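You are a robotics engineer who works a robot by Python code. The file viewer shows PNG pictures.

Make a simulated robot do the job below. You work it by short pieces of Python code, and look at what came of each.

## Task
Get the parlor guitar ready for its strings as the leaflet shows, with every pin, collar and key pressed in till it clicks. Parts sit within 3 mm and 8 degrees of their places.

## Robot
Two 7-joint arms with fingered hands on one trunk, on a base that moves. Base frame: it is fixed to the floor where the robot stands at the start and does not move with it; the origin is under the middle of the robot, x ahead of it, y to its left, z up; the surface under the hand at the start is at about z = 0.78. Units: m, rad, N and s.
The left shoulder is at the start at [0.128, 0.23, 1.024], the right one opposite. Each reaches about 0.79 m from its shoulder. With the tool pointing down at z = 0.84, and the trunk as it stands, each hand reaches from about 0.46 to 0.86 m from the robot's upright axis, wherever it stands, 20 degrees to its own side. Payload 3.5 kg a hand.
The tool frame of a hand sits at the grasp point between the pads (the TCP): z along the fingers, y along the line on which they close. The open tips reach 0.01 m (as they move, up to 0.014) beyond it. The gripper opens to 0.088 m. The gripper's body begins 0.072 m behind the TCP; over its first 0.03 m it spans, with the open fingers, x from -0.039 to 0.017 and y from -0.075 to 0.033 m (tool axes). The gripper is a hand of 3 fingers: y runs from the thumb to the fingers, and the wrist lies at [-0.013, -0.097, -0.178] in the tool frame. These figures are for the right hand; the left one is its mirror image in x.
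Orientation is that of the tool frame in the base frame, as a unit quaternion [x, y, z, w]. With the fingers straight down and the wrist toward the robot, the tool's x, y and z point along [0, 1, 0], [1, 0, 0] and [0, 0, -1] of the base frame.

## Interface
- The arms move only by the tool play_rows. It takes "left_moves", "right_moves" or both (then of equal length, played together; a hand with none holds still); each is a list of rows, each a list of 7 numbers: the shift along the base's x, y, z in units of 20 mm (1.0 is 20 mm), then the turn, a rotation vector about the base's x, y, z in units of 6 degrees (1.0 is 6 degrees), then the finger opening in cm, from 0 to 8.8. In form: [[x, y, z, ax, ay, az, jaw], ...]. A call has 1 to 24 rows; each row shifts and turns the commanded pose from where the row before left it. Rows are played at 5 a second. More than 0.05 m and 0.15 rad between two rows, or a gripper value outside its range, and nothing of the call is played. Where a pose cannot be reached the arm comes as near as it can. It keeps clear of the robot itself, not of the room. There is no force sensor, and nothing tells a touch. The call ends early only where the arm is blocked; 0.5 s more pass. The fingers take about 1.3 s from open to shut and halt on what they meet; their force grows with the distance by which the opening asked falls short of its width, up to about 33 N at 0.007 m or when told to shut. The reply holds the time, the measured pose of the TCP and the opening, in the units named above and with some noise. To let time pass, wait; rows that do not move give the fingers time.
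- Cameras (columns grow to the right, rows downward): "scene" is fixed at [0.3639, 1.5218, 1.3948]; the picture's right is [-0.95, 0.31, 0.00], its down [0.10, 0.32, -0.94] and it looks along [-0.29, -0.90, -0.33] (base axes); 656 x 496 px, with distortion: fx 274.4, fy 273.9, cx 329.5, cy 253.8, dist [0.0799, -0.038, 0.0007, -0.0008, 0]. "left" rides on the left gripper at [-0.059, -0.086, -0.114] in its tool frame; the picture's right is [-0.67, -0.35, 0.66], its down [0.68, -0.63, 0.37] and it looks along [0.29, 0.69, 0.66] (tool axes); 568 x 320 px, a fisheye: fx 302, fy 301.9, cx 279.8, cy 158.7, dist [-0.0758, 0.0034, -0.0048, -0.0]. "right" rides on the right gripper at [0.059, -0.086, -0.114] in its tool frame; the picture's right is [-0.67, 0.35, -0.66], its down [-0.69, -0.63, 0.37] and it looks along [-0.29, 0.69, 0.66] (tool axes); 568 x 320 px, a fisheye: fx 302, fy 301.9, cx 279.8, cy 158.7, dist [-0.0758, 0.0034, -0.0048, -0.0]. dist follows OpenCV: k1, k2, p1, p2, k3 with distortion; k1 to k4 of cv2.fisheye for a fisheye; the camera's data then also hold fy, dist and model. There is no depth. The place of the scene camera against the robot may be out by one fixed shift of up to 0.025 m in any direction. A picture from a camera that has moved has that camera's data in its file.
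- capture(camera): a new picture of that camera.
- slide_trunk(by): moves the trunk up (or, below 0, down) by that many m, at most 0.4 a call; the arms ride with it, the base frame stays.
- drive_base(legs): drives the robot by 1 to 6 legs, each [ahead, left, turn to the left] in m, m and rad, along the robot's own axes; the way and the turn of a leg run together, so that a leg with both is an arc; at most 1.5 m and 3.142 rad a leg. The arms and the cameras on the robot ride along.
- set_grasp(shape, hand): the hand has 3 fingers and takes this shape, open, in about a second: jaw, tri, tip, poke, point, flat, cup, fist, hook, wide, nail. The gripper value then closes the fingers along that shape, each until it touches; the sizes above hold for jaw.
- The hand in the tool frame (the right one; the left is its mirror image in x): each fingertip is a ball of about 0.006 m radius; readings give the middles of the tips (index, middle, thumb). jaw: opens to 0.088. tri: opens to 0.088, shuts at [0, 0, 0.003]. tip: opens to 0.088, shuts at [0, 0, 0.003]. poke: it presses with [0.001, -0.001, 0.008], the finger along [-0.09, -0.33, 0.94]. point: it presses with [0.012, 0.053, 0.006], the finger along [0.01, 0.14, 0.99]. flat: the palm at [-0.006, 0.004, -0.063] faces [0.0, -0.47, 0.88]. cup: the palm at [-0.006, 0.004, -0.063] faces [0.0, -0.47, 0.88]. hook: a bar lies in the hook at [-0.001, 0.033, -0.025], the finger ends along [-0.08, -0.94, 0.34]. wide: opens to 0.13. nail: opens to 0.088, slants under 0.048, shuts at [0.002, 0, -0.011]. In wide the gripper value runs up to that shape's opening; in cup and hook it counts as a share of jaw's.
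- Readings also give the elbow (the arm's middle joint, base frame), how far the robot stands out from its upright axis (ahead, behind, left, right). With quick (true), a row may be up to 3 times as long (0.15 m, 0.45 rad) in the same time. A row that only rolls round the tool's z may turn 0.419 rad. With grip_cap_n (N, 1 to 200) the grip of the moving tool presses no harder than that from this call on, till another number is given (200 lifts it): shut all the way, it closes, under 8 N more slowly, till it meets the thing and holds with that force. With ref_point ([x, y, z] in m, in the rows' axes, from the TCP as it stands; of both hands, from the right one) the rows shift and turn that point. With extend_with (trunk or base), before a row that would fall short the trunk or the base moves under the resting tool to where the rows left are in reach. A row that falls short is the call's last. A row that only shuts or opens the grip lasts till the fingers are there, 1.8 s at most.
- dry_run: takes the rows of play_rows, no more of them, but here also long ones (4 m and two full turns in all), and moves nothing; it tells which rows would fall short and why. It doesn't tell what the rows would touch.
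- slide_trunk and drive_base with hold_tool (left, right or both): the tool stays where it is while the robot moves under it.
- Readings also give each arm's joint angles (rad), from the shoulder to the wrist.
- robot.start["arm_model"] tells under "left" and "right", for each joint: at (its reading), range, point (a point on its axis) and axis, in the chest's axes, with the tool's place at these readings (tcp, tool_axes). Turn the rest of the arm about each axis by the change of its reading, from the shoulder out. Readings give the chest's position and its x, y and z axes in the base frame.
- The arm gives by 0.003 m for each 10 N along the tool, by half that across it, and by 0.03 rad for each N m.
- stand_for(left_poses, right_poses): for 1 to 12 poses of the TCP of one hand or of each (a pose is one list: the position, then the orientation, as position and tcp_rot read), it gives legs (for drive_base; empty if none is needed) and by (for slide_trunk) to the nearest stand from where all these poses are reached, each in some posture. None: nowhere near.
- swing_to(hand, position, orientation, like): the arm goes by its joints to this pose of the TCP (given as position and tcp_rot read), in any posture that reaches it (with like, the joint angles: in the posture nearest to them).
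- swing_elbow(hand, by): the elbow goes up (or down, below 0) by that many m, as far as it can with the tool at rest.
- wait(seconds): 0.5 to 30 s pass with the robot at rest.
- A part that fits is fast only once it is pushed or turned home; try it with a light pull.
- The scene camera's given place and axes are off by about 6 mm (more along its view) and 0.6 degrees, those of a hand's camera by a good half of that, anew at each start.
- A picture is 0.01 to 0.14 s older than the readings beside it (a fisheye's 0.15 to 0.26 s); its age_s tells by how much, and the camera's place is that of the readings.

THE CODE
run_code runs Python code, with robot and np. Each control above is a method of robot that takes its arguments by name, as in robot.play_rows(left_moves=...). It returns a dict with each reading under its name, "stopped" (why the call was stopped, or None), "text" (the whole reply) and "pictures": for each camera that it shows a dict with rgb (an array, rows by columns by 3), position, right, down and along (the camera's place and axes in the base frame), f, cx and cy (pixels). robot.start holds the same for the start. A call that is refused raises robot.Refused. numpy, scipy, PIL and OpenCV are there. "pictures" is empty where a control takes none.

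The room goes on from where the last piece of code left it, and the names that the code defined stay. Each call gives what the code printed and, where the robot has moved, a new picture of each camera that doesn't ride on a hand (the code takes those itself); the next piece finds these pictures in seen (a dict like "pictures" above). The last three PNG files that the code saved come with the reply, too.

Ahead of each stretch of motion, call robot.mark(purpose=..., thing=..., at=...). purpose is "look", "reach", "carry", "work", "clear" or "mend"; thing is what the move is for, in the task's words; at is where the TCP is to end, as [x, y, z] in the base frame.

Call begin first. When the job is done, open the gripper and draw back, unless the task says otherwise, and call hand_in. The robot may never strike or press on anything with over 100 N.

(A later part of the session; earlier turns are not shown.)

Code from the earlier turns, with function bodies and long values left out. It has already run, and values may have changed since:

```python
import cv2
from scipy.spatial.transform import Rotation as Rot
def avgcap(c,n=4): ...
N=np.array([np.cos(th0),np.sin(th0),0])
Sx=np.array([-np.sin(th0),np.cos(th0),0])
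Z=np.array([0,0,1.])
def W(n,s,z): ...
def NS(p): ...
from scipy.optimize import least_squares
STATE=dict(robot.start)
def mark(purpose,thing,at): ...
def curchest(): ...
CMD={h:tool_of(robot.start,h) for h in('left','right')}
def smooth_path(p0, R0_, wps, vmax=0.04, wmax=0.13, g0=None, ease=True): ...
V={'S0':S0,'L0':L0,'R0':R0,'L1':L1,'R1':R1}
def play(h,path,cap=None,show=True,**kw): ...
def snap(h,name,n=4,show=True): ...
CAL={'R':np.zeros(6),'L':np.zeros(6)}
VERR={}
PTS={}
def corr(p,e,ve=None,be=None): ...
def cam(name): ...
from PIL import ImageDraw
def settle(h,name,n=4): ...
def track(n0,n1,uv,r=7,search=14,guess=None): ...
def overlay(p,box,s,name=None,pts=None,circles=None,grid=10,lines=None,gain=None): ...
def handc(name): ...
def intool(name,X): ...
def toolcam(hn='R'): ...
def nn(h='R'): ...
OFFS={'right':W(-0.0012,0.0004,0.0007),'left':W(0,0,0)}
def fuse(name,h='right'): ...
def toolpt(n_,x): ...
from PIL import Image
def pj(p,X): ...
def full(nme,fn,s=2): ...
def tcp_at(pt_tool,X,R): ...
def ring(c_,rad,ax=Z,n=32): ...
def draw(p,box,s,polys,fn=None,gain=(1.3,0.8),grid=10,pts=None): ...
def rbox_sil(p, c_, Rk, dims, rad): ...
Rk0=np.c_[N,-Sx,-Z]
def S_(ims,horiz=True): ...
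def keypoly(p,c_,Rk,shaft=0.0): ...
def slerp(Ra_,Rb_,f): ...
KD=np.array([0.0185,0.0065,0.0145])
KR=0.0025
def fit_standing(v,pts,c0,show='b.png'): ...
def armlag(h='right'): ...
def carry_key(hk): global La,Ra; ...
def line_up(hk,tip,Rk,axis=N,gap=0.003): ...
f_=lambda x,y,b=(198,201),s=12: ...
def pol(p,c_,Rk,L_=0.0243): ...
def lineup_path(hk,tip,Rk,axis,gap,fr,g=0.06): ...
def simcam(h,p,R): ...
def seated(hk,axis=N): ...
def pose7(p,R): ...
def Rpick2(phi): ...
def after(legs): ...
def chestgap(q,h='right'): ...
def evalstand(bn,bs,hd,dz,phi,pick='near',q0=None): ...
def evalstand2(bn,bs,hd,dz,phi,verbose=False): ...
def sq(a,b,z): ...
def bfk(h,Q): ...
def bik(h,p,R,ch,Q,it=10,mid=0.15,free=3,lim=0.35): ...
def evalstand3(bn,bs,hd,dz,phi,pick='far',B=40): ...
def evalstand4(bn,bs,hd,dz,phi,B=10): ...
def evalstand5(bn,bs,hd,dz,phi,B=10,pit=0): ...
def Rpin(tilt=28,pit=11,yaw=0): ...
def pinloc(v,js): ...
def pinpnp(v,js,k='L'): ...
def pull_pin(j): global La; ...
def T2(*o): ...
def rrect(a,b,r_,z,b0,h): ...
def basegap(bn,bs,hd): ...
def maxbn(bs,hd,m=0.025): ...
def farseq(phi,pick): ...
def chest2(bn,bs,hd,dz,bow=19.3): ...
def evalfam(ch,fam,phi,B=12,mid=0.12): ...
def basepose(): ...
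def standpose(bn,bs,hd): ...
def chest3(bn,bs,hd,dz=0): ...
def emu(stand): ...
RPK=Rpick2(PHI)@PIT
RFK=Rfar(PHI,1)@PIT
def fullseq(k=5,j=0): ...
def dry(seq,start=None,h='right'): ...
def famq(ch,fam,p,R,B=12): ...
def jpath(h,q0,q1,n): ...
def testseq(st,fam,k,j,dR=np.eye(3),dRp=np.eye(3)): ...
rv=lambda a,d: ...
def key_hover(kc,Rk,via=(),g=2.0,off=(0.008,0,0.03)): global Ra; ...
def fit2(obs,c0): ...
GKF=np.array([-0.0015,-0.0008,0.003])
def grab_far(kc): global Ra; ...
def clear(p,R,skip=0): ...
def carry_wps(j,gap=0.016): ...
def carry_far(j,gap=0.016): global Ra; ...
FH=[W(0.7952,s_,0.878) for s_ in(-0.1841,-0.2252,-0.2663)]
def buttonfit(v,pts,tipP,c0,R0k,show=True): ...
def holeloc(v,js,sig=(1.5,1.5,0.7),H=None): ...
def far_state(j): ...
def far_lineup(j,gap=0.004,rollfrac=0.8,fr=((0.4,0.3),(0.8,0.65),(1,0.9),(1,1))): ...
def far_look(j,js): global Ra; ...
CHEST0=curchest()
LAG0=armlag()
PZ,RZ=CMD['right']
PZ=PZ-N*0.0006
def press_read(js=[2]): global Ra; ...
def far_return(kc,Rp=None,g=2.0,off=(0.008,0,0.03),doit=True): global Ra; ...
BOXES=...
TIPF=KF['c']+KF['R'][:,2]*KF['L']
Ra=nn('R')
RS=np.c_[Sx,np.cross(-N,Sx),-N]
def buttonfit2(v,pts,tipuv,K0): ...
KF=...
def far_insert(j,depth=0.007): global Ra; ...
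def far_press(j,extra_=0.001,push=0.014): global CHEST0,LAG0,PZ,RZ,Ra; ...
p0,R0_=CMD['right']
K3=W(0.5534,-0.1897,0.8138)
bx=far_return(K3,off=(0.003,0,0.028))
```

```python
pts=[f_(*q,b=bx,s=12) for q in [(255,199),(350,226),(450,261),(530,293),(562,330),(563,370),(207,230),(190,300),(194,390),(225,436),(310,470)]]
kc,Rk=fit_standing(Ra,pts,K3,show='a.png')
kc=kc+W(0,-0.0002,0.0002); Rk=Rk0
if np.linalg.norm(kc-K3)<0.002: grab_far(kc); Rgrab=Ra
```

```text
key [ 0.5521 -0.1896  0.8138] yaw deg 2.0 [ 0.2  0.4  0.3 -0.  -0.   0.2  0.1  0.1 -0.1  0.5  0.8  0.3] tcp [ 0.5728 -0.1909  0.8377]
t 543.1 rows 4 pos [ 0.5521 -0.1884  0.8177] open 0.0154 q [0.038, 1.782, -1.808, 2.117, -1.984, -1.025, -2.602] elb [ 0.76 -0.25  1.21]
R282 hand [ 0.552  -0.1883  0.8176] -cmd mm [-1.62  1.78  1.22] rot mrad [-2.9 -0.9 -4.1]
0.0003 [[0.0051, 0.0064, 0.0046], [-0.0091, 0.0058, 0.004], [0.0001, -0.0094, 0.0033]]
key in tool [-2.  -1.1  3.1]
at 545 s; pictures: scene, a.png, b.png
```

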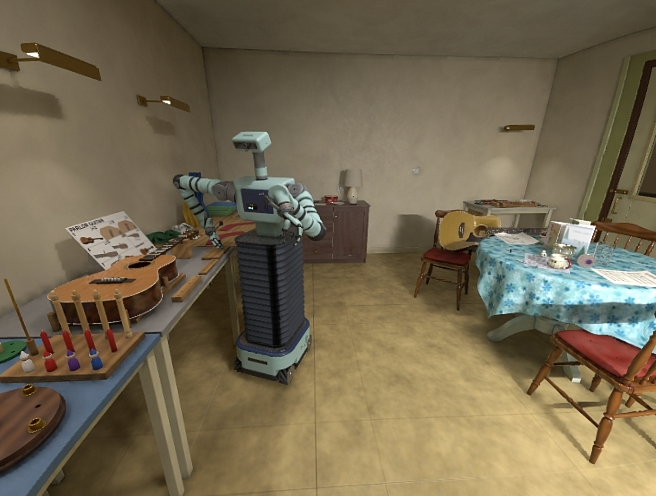

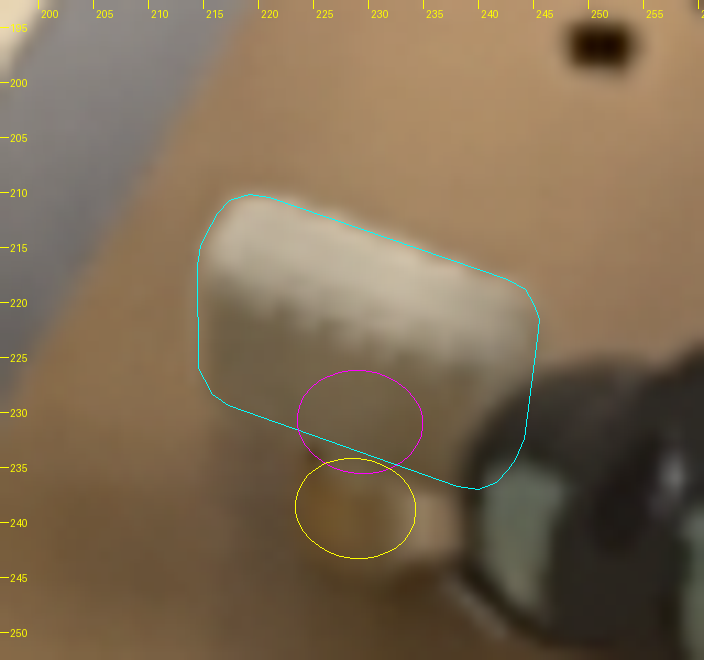

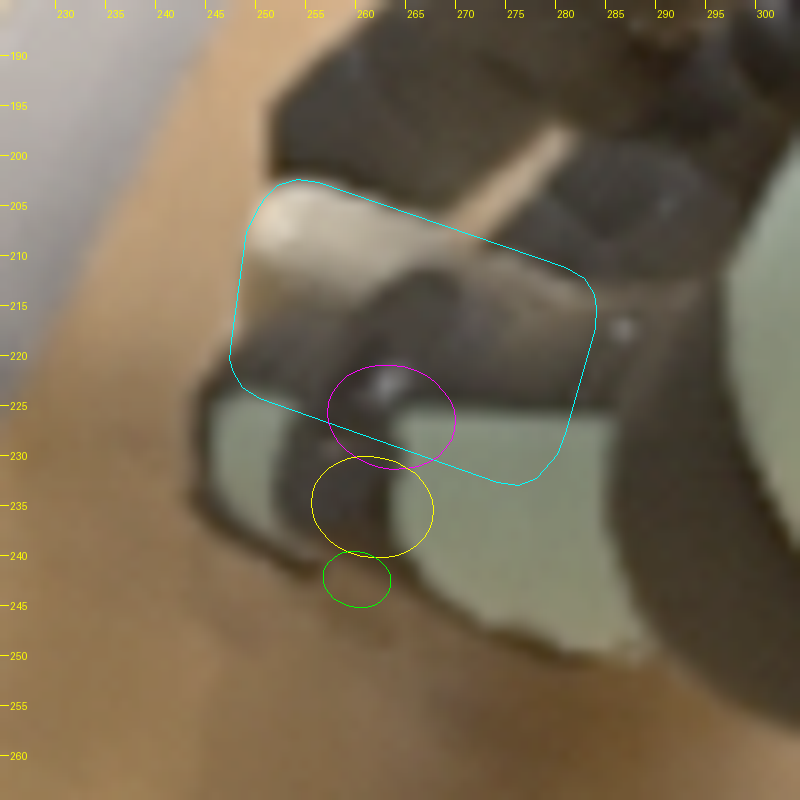

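```python
tipP=intool(Rgrab,kc-Z*0.0243); print('tip from tray',np.round(tipP*1000,1))
bp=[f_(*q,b=(225,185),s=10) for q in [(295,177),(360,193),(440,222),(510,250),(565,270),(262,190),(240,232),(230,300)]]
KF=buttonfit(Rgrab,bp,tipP,intool(Rgrab,kc),handc(Rgrab)[1].T@Rk,show=False); TIPF=KF['c']+KF['R'][:,2]*KF['L']
OFFS['right']=W(-0.0003,0.0008,0.0004)
BOXES.append(((0.796,-0.235,0.8745),(0.82,-0.215,0.8815)))
p0,R0_=CMD['right']; CMD['right']=(p0+Z*0.022,R0_); cl=min(clear(p,R) for p,R,g in smooth_path(*CMD['right'],carry_wps(2,0.011),0.035,0.12,g0=0.06)); CMD['right']=(p0,R0_); print(cl)
if cl[0]>0.005: carry_far(2,gap=0.011)
```

```text
tip from tray [-16.2  -2.8  22.7]
c [-1.9 -1.3  3.2] tip [-16.2  -2.8  22.8] turn (wide,thin,axis) deg [0.2 0.2 1.8] [-0.2  0.1  0.1 -0.1 -0.   0.1 -0.   0. ]
(np.float64(0.009), 0)
21 (np.float64(0.009), 0)
every row is in reach
t 550.5 rows 21 pos [ 0.8333 -0.2671  0.876 ] open 0.0002 q [-0.112, 1.518, -1.452, 0.623, -2.129, -2.194, 0.881] elb [ 0.74 -0.27  1.14]
R283 hand [ 0.8333 -0.2671  0.8748] -cmd mm [-1.24  0.36 -1.73] rot mrad [-0.3  1.4 -4.6]
0.0002 [[0.0051, 0.0064, 0.0046], [-0.0091, 0.0058, 0.004], [-0.0001, -0.0095, 0.0031]]
at 551 s; pictures: scene, a.png, b.png
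```

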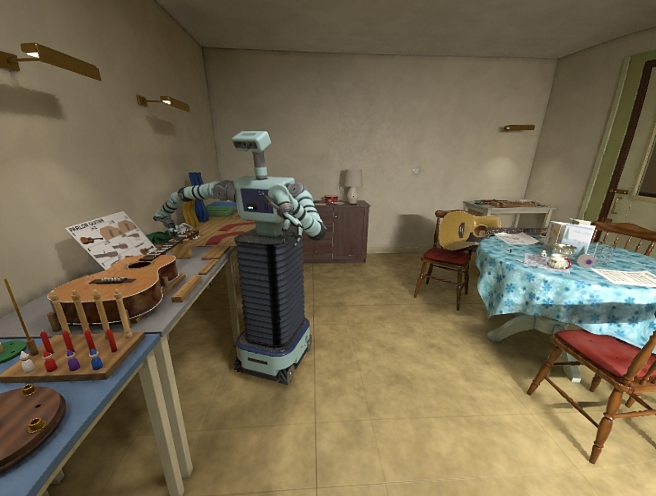

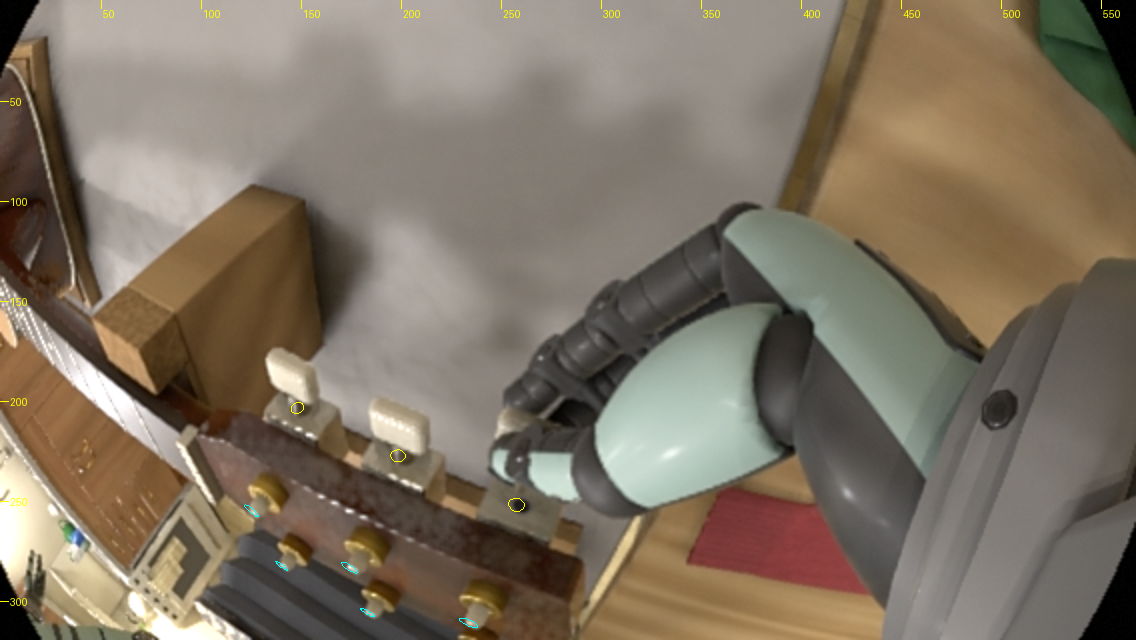

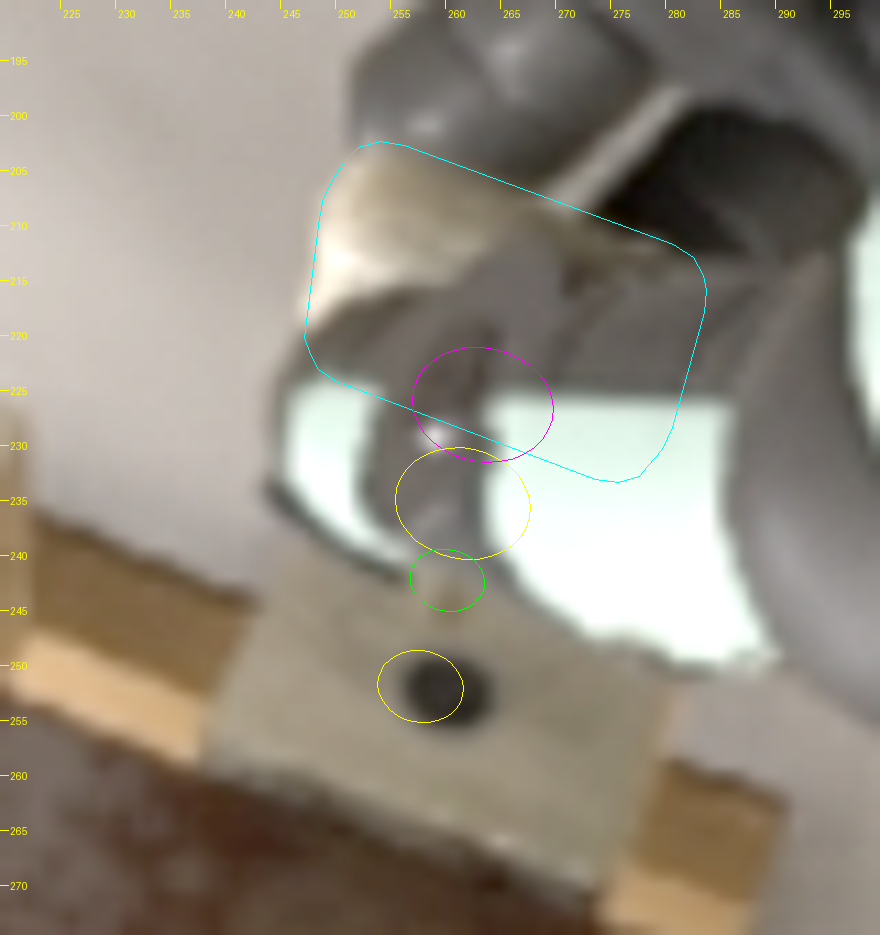

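```python
Ra=nn('R'); snap('right',Ra,16,show=False); fuse(Ra); holeloc(Ra,[2]); r=cam(Ra)
tc=toolcam(); tc['rgb']=V[Ra]['rgb']
bbs=[(int(u[0])-20,int(u[1])-20,int(u[0])+20,int(u[1])+26) for j in(0,1) for u in[pj(r,FH[j]+N*0.0167)]]; print(bbs)
S_([draw(r,bbs[j],14,keypoly(r,FH[j]+N*0.0167,RS)[:1],grid=5,gain=(1.2,0.8)) for j in(0,1)]).save('a.png')
draw(tc,(245,230,275,262),20,keypoly(tc,KF['c'],KF['R'],0.0077)[3:],'b.png',grid=5,gain=(1.6,1.2))
draw(r,(110,230,260,320),7,[ring(PTS[k],0.003,Z) for k in('pF0','pF1','pF2','pN0','pN1')],'c.png',gain=(1.3,0.8));
```

```text
holes {2: [260.3, 252.5]} shift [-0.18  1.58  0.14  0.01  0.07 -0.17] res [-0.  0.] true-cmd [-1.   2.1 -0.4]
[(125, 167, 165, 213), (179, 192, 219, 238)]
at 551 s; pictures: a.png, b.png, c.png
```

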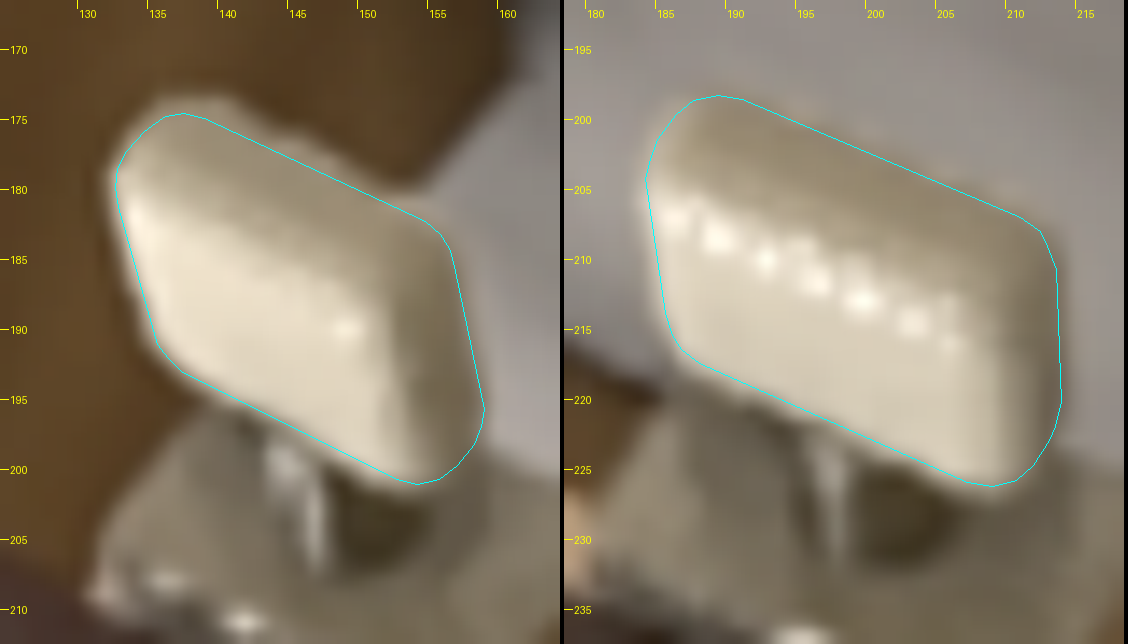

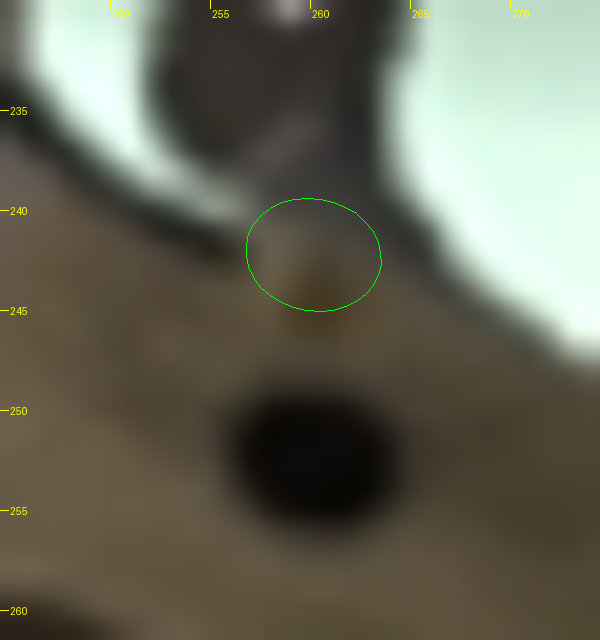

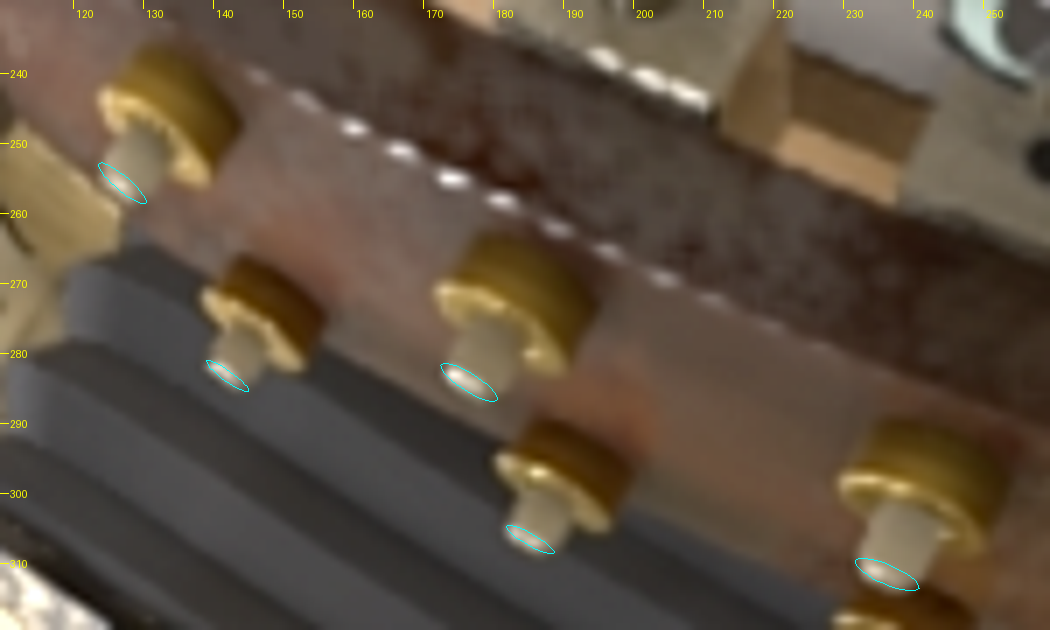

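```python
KF=buttonfit2(Ra,[(254,202.6),(260,204.2),(268,207.2),(275,210),(248.2,208),(246.9,216),(250.3,204)],(260.3,243.0),KF)
far_lineup(2,rollfrac=0.7,fr=((0.55,0.4),(0.92,0.8),(1,1)))
Ra=nn('R'); settle('right',Ra,8); fuse(Ra)
def keyloc(v,ref,js,sig=(1.5,1.5,0.7)):
    e0=VERR[v].copy(); P=[FH[j]+N*0.0167 for j in js]+[PTS[k]-Z*0.008 for k in('pF0','pF1')]
    uv=[track(ref,v,pj(cam(ref),X),(16 if i<len(js) else 9),4,pj(cam(v),X)) for i,X in enumerate(P)]; print([round(u[1],2) for u in uv])
    def f(x):
        c_=corr(V[v],CAL['R'],e0+np.r_[W(*x[:3])*1e-3,x[3:]*1e-3]); return np.r_[np.concatenate([(pj(c_,X)-u[0])/0.4 for X,u in zip(P,uv)]),x[:3]/np.array(sig),x[3:]/2.5]
    s_=least_squares(f,np.zeros(6)); VERR[v]=e0+np.r_[W(*s_.x[:3])*1e-3,s_.x[3:]*1e-3]
    print('shift',np.round(s_.x,2),'res',np.round(s_.fun[:-6]*0.4,1),'true-cmd',np.round(NS(handc(v)[0]-CMD['right'][0])*1000,1))
Rref='R284'; keyloc(Ra,Rref,[0,1])
c_,Rk,tip=far_state(2); r=cam(Ra)
draw(r,(230,195,295,265),12,keypoly(r,c_,Rk,0.0077)+[(ring(FH[2],0.0024,N),(255,128,0))],'a.png',grid=5,gain=(1.4,0.7));
```

```text
c [-1.9 -1.6  3.3] tip [-16.5  -3.2  22.7] turn (wide,thin,axis) deg [-0.2  0.7  0.6] [-0.1  0.1  0.1 -0.1 -0.1  0.2  0.1 -0.  -0. ]
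tip-hole mm [10.2  1.2 -0.3] axis [-1.    -0.007  0.005] wide [ 0.007 -1.     0.011]
turn [ 0.4 -0.3 -0.4]
every row is in reach (np.float64(0.015), 9)
t 552.0 rows 3 pos [ 0.8273 -0.2671  0.8763] open 0.0002 q [-0.129, 1.555, -1.463, 0.7, -2.143, -2.131, 0.815] elb [ 0.74 -0.27  1.15]
R285 hand [ 0.8263 -0.2684  0.8783] -cmd mm [-2.08  0.45  1.25] rot mrad [-3.7  3.8 -4. ]
[0.95, 0.96, 0.95, 0.96]
shift [ 0.57  0.42 -0.1   0.   -0.08  0.1 ] res [-0.1 -0.1  0.1 -0.   0.2  0.2 -0.2 -0.1] true-cmd [-0.5  1.5  0.2]
tip-hole mm [ 4.6 -0.6  0.6] axis [-1.    -0.001  0.002] wide [ 0.001 -1.     0.007]
at 552 s; pictures: scene, a.png
```

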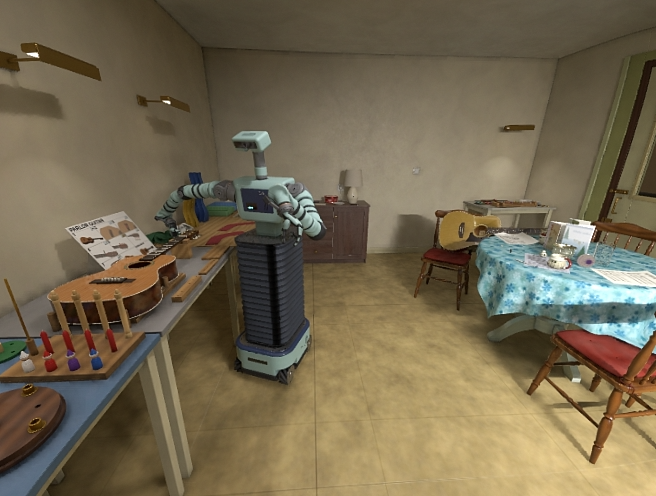

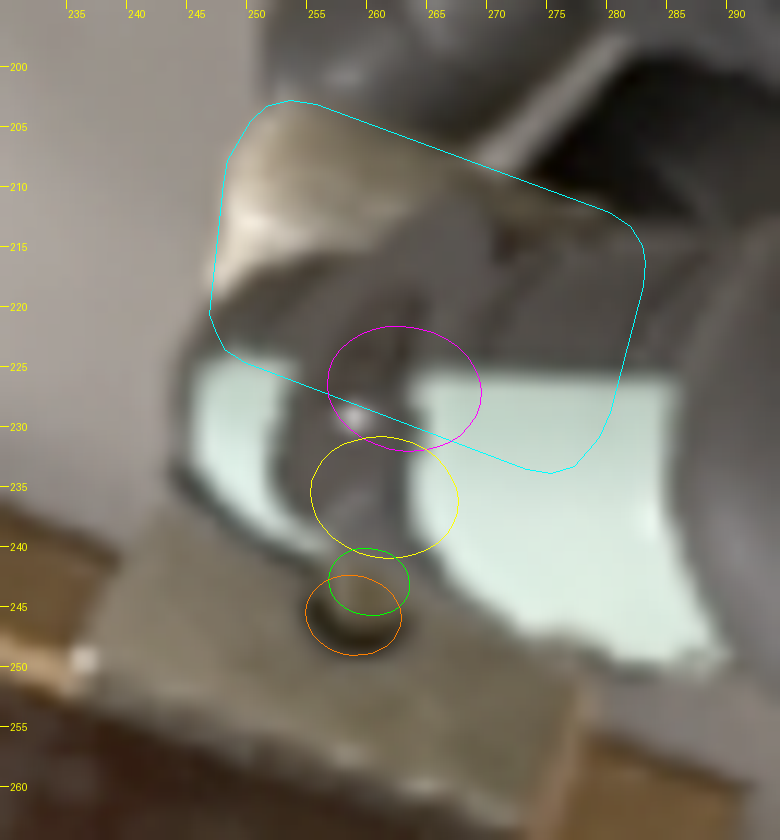

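```python
far_insert(2)
keyloc(Ra,Rref,[0,1]); far_state(2);
```

```text
tip-hole mm [ 4.6 -0.6  0.6] axis [-1.    -0.001  0.002] wide [ 0.001 -1.     0.007]
t 554.0 rows 4 pos [ 0.8166 -0.2678  0.8762] open 0.0002 q [-0.138, 1.604, -1.478, 0.819, -2.182, -2.037, 0.728] elb [ 0.75 -0.27  1.17]
R286 hand [ 0.8157 -0.267   0.8762] -cmd mm [-1.15  1.22 -0.23] rot mrad [-4.2  3.1 -3.4]
arm lag change [-0.1 -0.  -1.1] 0.0002 [[0.0051, 0.0064, 0.0046], [-0.0091, 0.0058, 0.004], [0.0002, -0.0088, 0.0025]]
button moved px [ 0.2 -0.5]
tip-hole mm [-7.1 -0.6 -0.1] axis [-1.    -0.001  0.002] wide [ 0.001 -1.     0.007]
[0.91, 0.9, 0.92, 0.88]
shift [ 0.81  0.76  0.46  0.79 -0.01  0.31] res [-0.1 -0.1 -0.  -0.2  0.1  0.2 -0.1  0.1] true-cmd [0.3 1.7 0.5]
tip-hole mm [-6.3  0.2  0.3] axis [-1.    -0.002  0.002] wide [ 0.002 -1.     0.006]
at 554 s; pictures: scene, a.png
```

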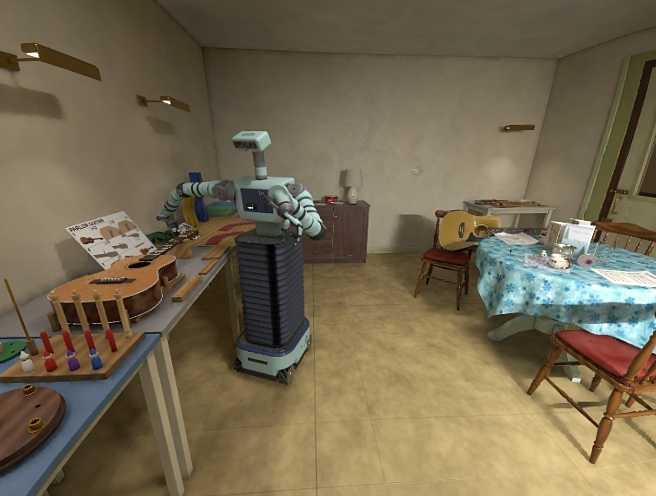

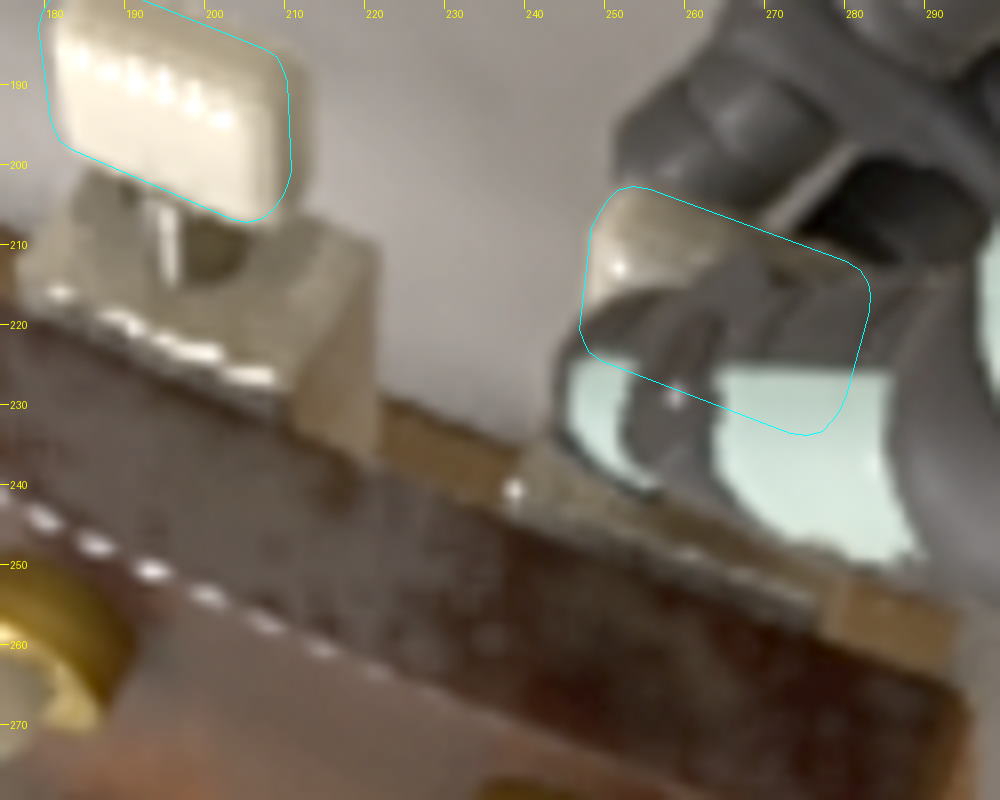

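```python
far_press(2,extra_=0.001)
keyloc(Ra,Rref,[0,1]); r=cam(Ra)
draw(r,(175,170,300,265),8,[rbox_sil(r,FH[i]+N*0.0167,RS,KD,KR) for i in(1,2)]+[(rbox_sil(r,toolpt(Ra,KF['c']),handc(Ra)[1]@KF['R'],KD,KR),(255,0,0))],'b.png',grid=10,gain=(1.5,0.7));
```

```text
R287 hand [ 0.8106 -0.2679  0.8765] -cmd mm [8.74 0.3  0.13] rot mrad [-1.7 -6.8 -8.4]
arm lag [-6.1  0.7 -2.5] chest [ 6.9 -0.  -0.6] 0.0 [[0.0049, 0.0053, 0.0042], [-0.0094, 0.0059, 0.0031], [0.0024, -0.0069, 0.0018]]
R288 hand [ 0.8119 -0.2677  0.8777] -cmd mm [-2.91  0.55  1.33] rot mrad [-2.7  1.7 -4. ]
R289 hand [ 0.8178 -0.2676  0.8773] -cmd mm [-3.54  0.62  0.84] rot mrad [-4.1  3.7 -2.3]
arm lag [ 1.9  0.1 -0. ] chest [-0.6 -0.6  0. ] 0.0002 [[0.0045, 0.0078, 0.0038], [-0.009, 0.0069, 0.005], [0.0005, -0.01, 0.0025]]
[0.91, 0.9, 0.94, 0.91]
shift [-1.55  0.13  0.42  0.15  0.05  0.4 ] res [-0.  -0.1  0.   0.   0.2  0.2 -0.2 -0. ] true-cmd [-3.8  0.8  1.1]
at 561 s; pictures: scene, a.png, b.png
```

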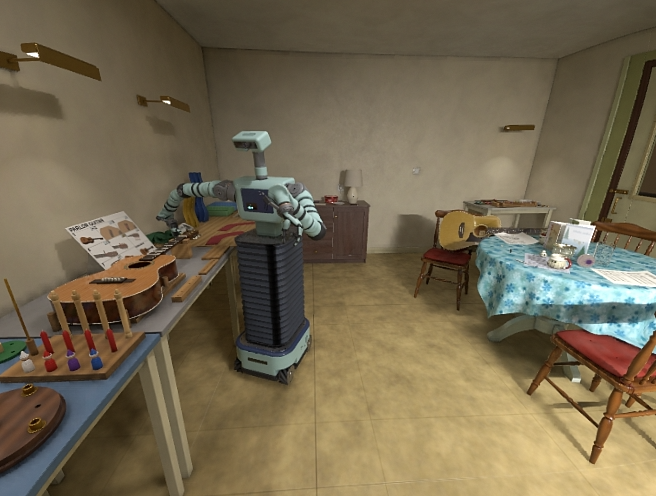

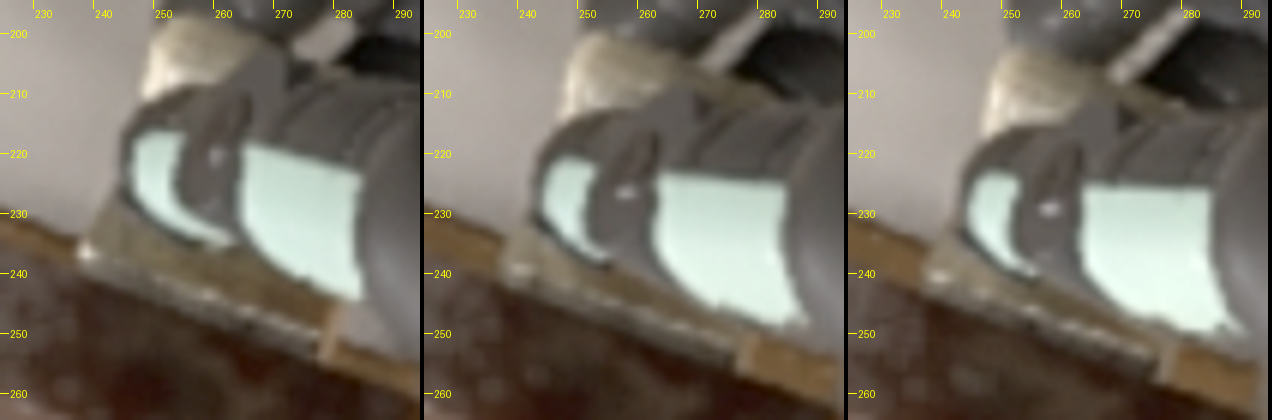

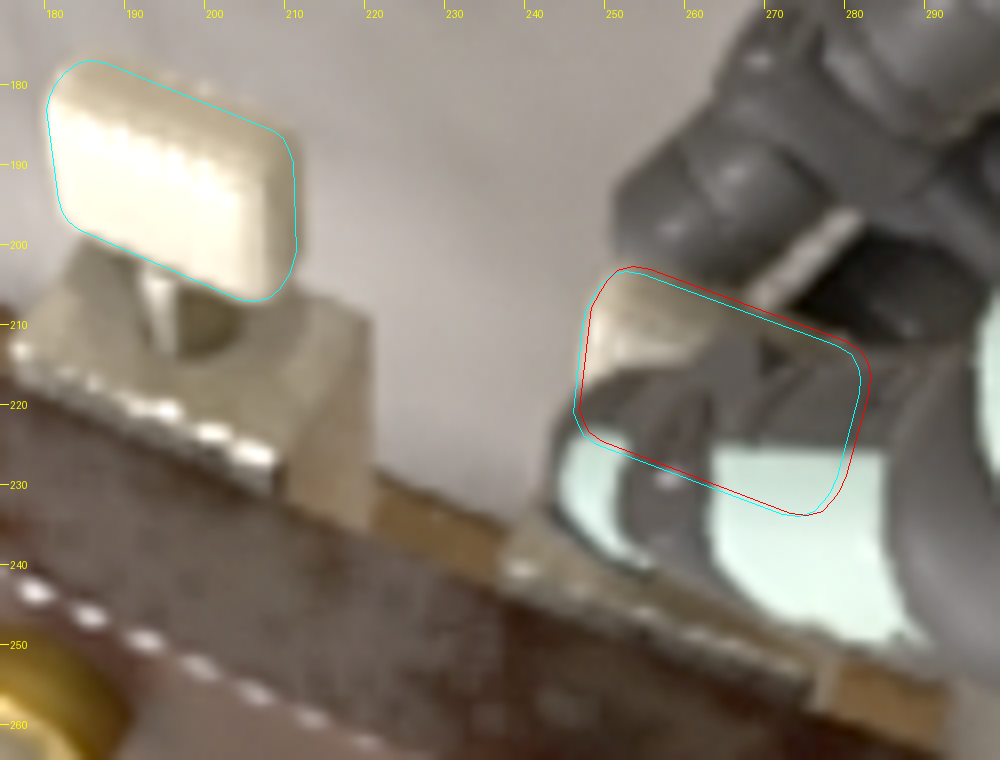

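```python
p0,R0_=CMD['right']; a=NS(p0)
rel=[(p0-N*0.002,R0_,2.0),(p0+W(0.008,-0.004,0),R0_,2.0),(p0+W(0.012,-0.008,0.014),R0_,2.0)]
Rend=slerp(R0_,RPK,0.15); pend=W(0.80,-0.33,1.02)
path=smooth_path(rel[-1][0],R0_,[(W(a[0]+0.008,a[1]-0.02,0.94),slerp(R0_,RPK,0.04),3.0),(pend,Rend,7.0)],0.04,0.13,g0=2.0)
t=dry([(p,R) for p,R,_ in rel+path]).split('\n')[0]; print(t,min(clear(p,R,1) for p,R,_ in path))
if t.startswith('every'):
    mark('clear','key',pend)
    play('right',[(p0,R0_,2.0)],cap=200,show=False)
    play('right',rel[1:]+path)
    Ra=nn('R'); settle('right',Ra,12); fuse(Ra); r=cam(Ra)
    full(Ra,'a.png'); u=pj(r,W(0.755,-0.215,0.89))
    pl=[rbox_sil(r,FH[j]+N*0.0167,RS,KD,KR) for j in range(3)]+[rbox_sil(r,*seated(k),KD,KR) for k in('tN0','tN1','tN2')]
    draw(r,(int(u[0])-85,int(u[1])-65,int(u[0])+85,int(u[1])+65),6,pl,'b.png',gain=(1.3,0.8),grid=20)
```

```text
every row is in reach (np.float64(0.024), 2)
t 564.0 rows 8 pos [ 0.7999 -0.3291  1.0212] open 0.0684 q [-0.452, 1.915, -1.545, 1.009, -1.772, -2.36, 0.379] elb [ 0.74 -0.26  1.26]
R290 hand [ 0.7977 -0.3262  1.02  ] -cmd mm [-2.26  3.76  0.01] rot mrad [-2.7  1.9 -2.4]
at 564 s; pictures: scene, a.png, b.png
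```

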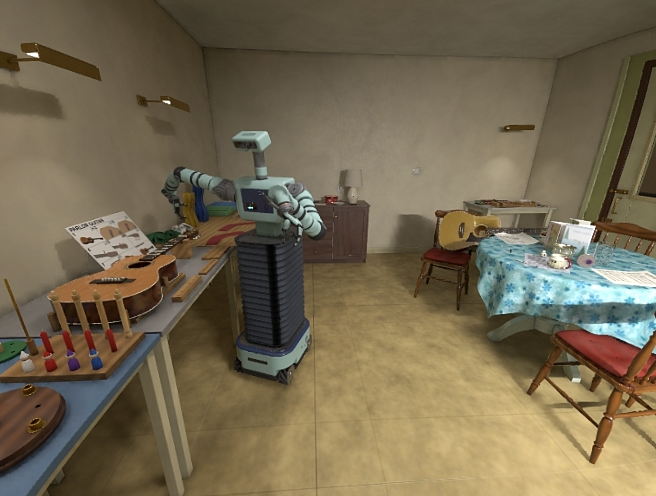

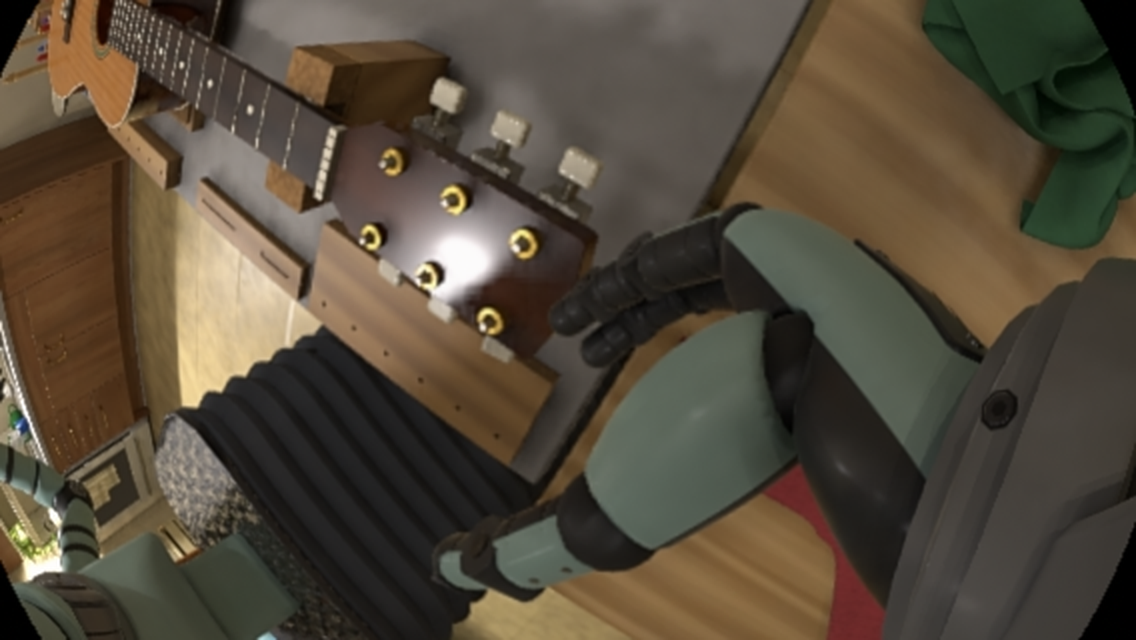

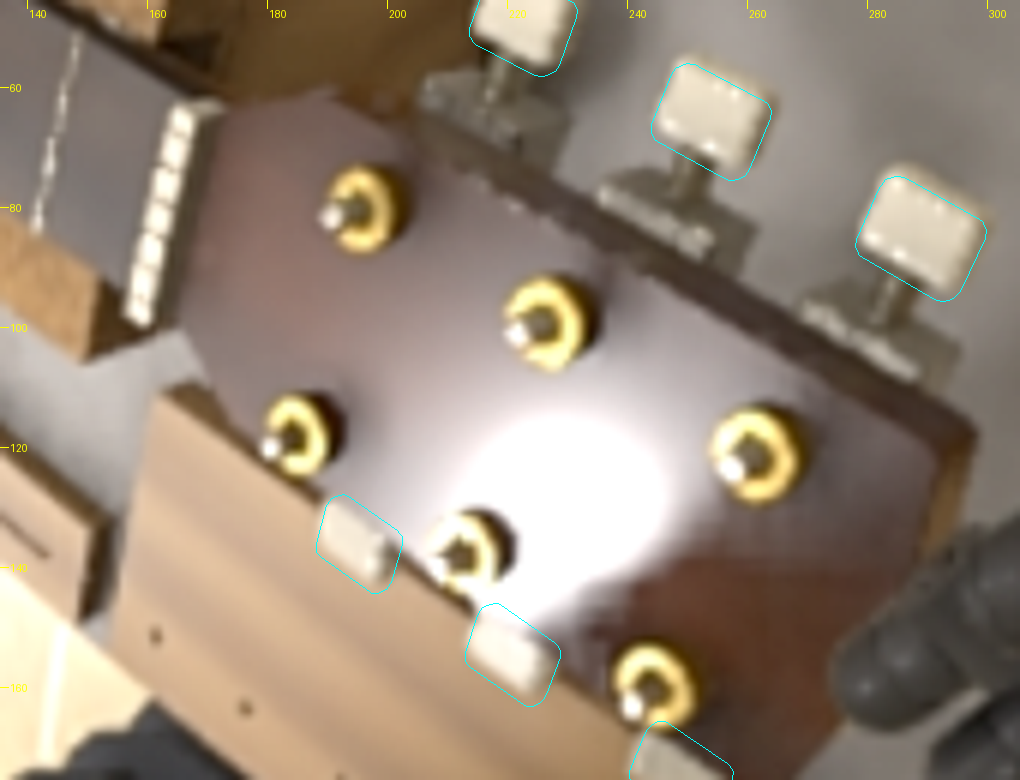

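```python
e0=VERR[Ra].copy(); r=cam(Ra)
# gold rings as marks for the camera
rgb=np.asarray(V[Ra]['rgb'],float); gold=((rgb[...,0]>150)&(rgb[...,0]-rgb[...,2]>55)).astype(float)
def rectview(p,z_,n0,n1,s0,s1,ppm=6000):
    nn_,ss_=np.meshgrid(np.arange(n1,n0,-1/ppm),np.arange(s1,s0,-1/ppm),indexing='ij')
    X=nn_.reshape(-1,1)*N+ss_.reshape(-1,1)*Sx+z_*Z; uv=pj(p,X).reshape(nn_.shape+(2,)).astype(np.float32)
    return cv2.remap(np.asarray(p['rgb']),uv[...,0],uv[...,1],cv2.INTER_CUBIC)
im=rectview(r,0.8812,0.78,0.83,-0.29,-0.16,8000)
im=Image.fromarray((255*np.clip(im/255.*1.3,0,1)**0.8).astype(np.uint8)); d=ImageDraw.Draw(im)
for n_ in(0.8192,0.8047,0.7952): d.line([(0,(0.83-n_)*8000),(im.size[0],(0.83-n_)*8000)],fill=(0,255,255))
im.save('a.png')
g=np.asarray(rectview(r,0.8812,0.79,0.83,-0.29,-0.16,10000),float).mean(2)
for j in range(3):
    c_=int((-0.16-NS(FH[j])[1])*10000); prof=g[:,c_-55:c_-25].mean(1)+g[:,c_+25:c_+55].mean(1); dp=np.gradient(prof)
    print(j,'outer edge n',round(0.83-np.argmax(dp[40:170])/1e4-0.004,4),'inner edge n',round(0.83-(np.argmin(dp[200:300])+200)/1e4,4))
print(STATE['left_opening'],STATE['right_opening'],NS(STATE['left_position']),NS(STATE['right_position']))
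sc=avgcap('scene',4); S_([overlay(V['S0'],(0,170,280,400),2,None,grid=100),overlay(sc,(0,170,280,400),2,None,grid=100)]).save('b.png')
```

```text
0 outer edge n 0.8231 inner edge n 0.8077
1 outer edge n 0.8202 inner edge n 0.8079
2 outer edge n 0.82 inner edge n 0.8076
0.0295 0.0691 [0.058  0.585  1.0809] [ 0.7998 -0.3289  1.0209]
at 564 s; pictures: a.png, b.png
```

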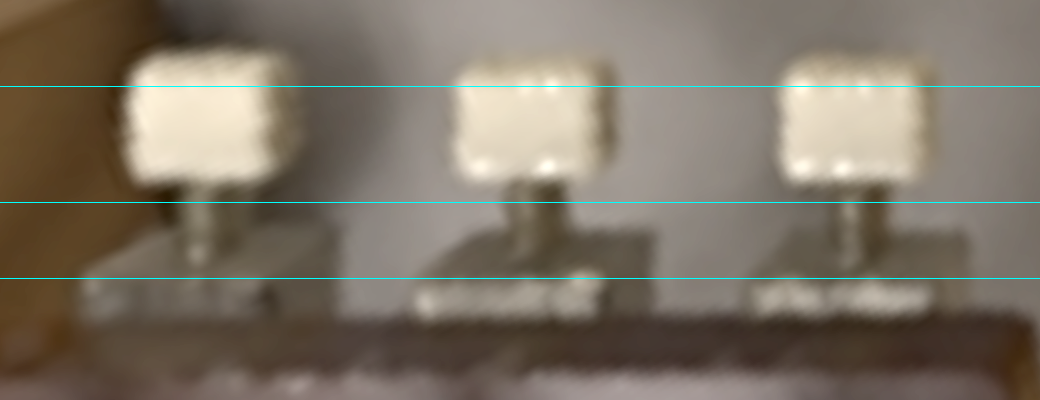

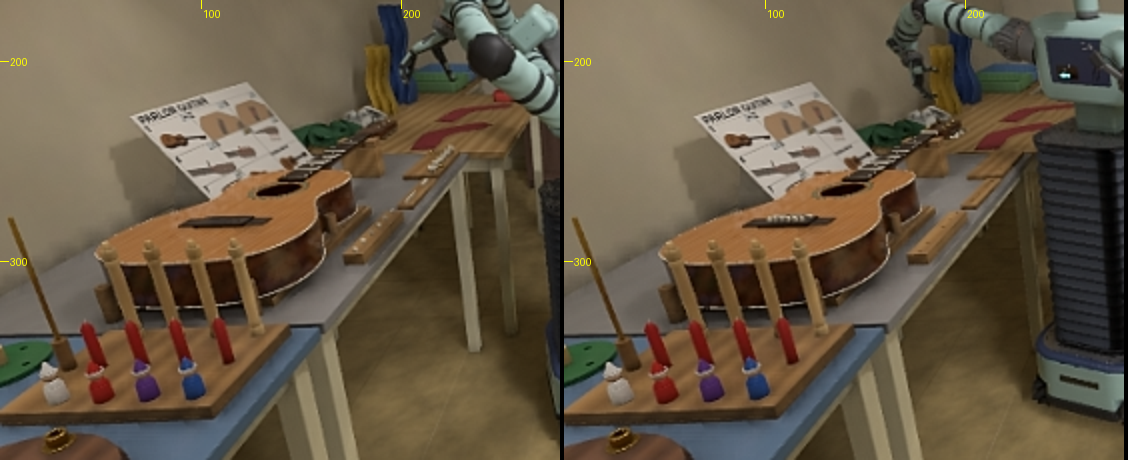

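Request:
hand_in()

```text
Handed in.
```

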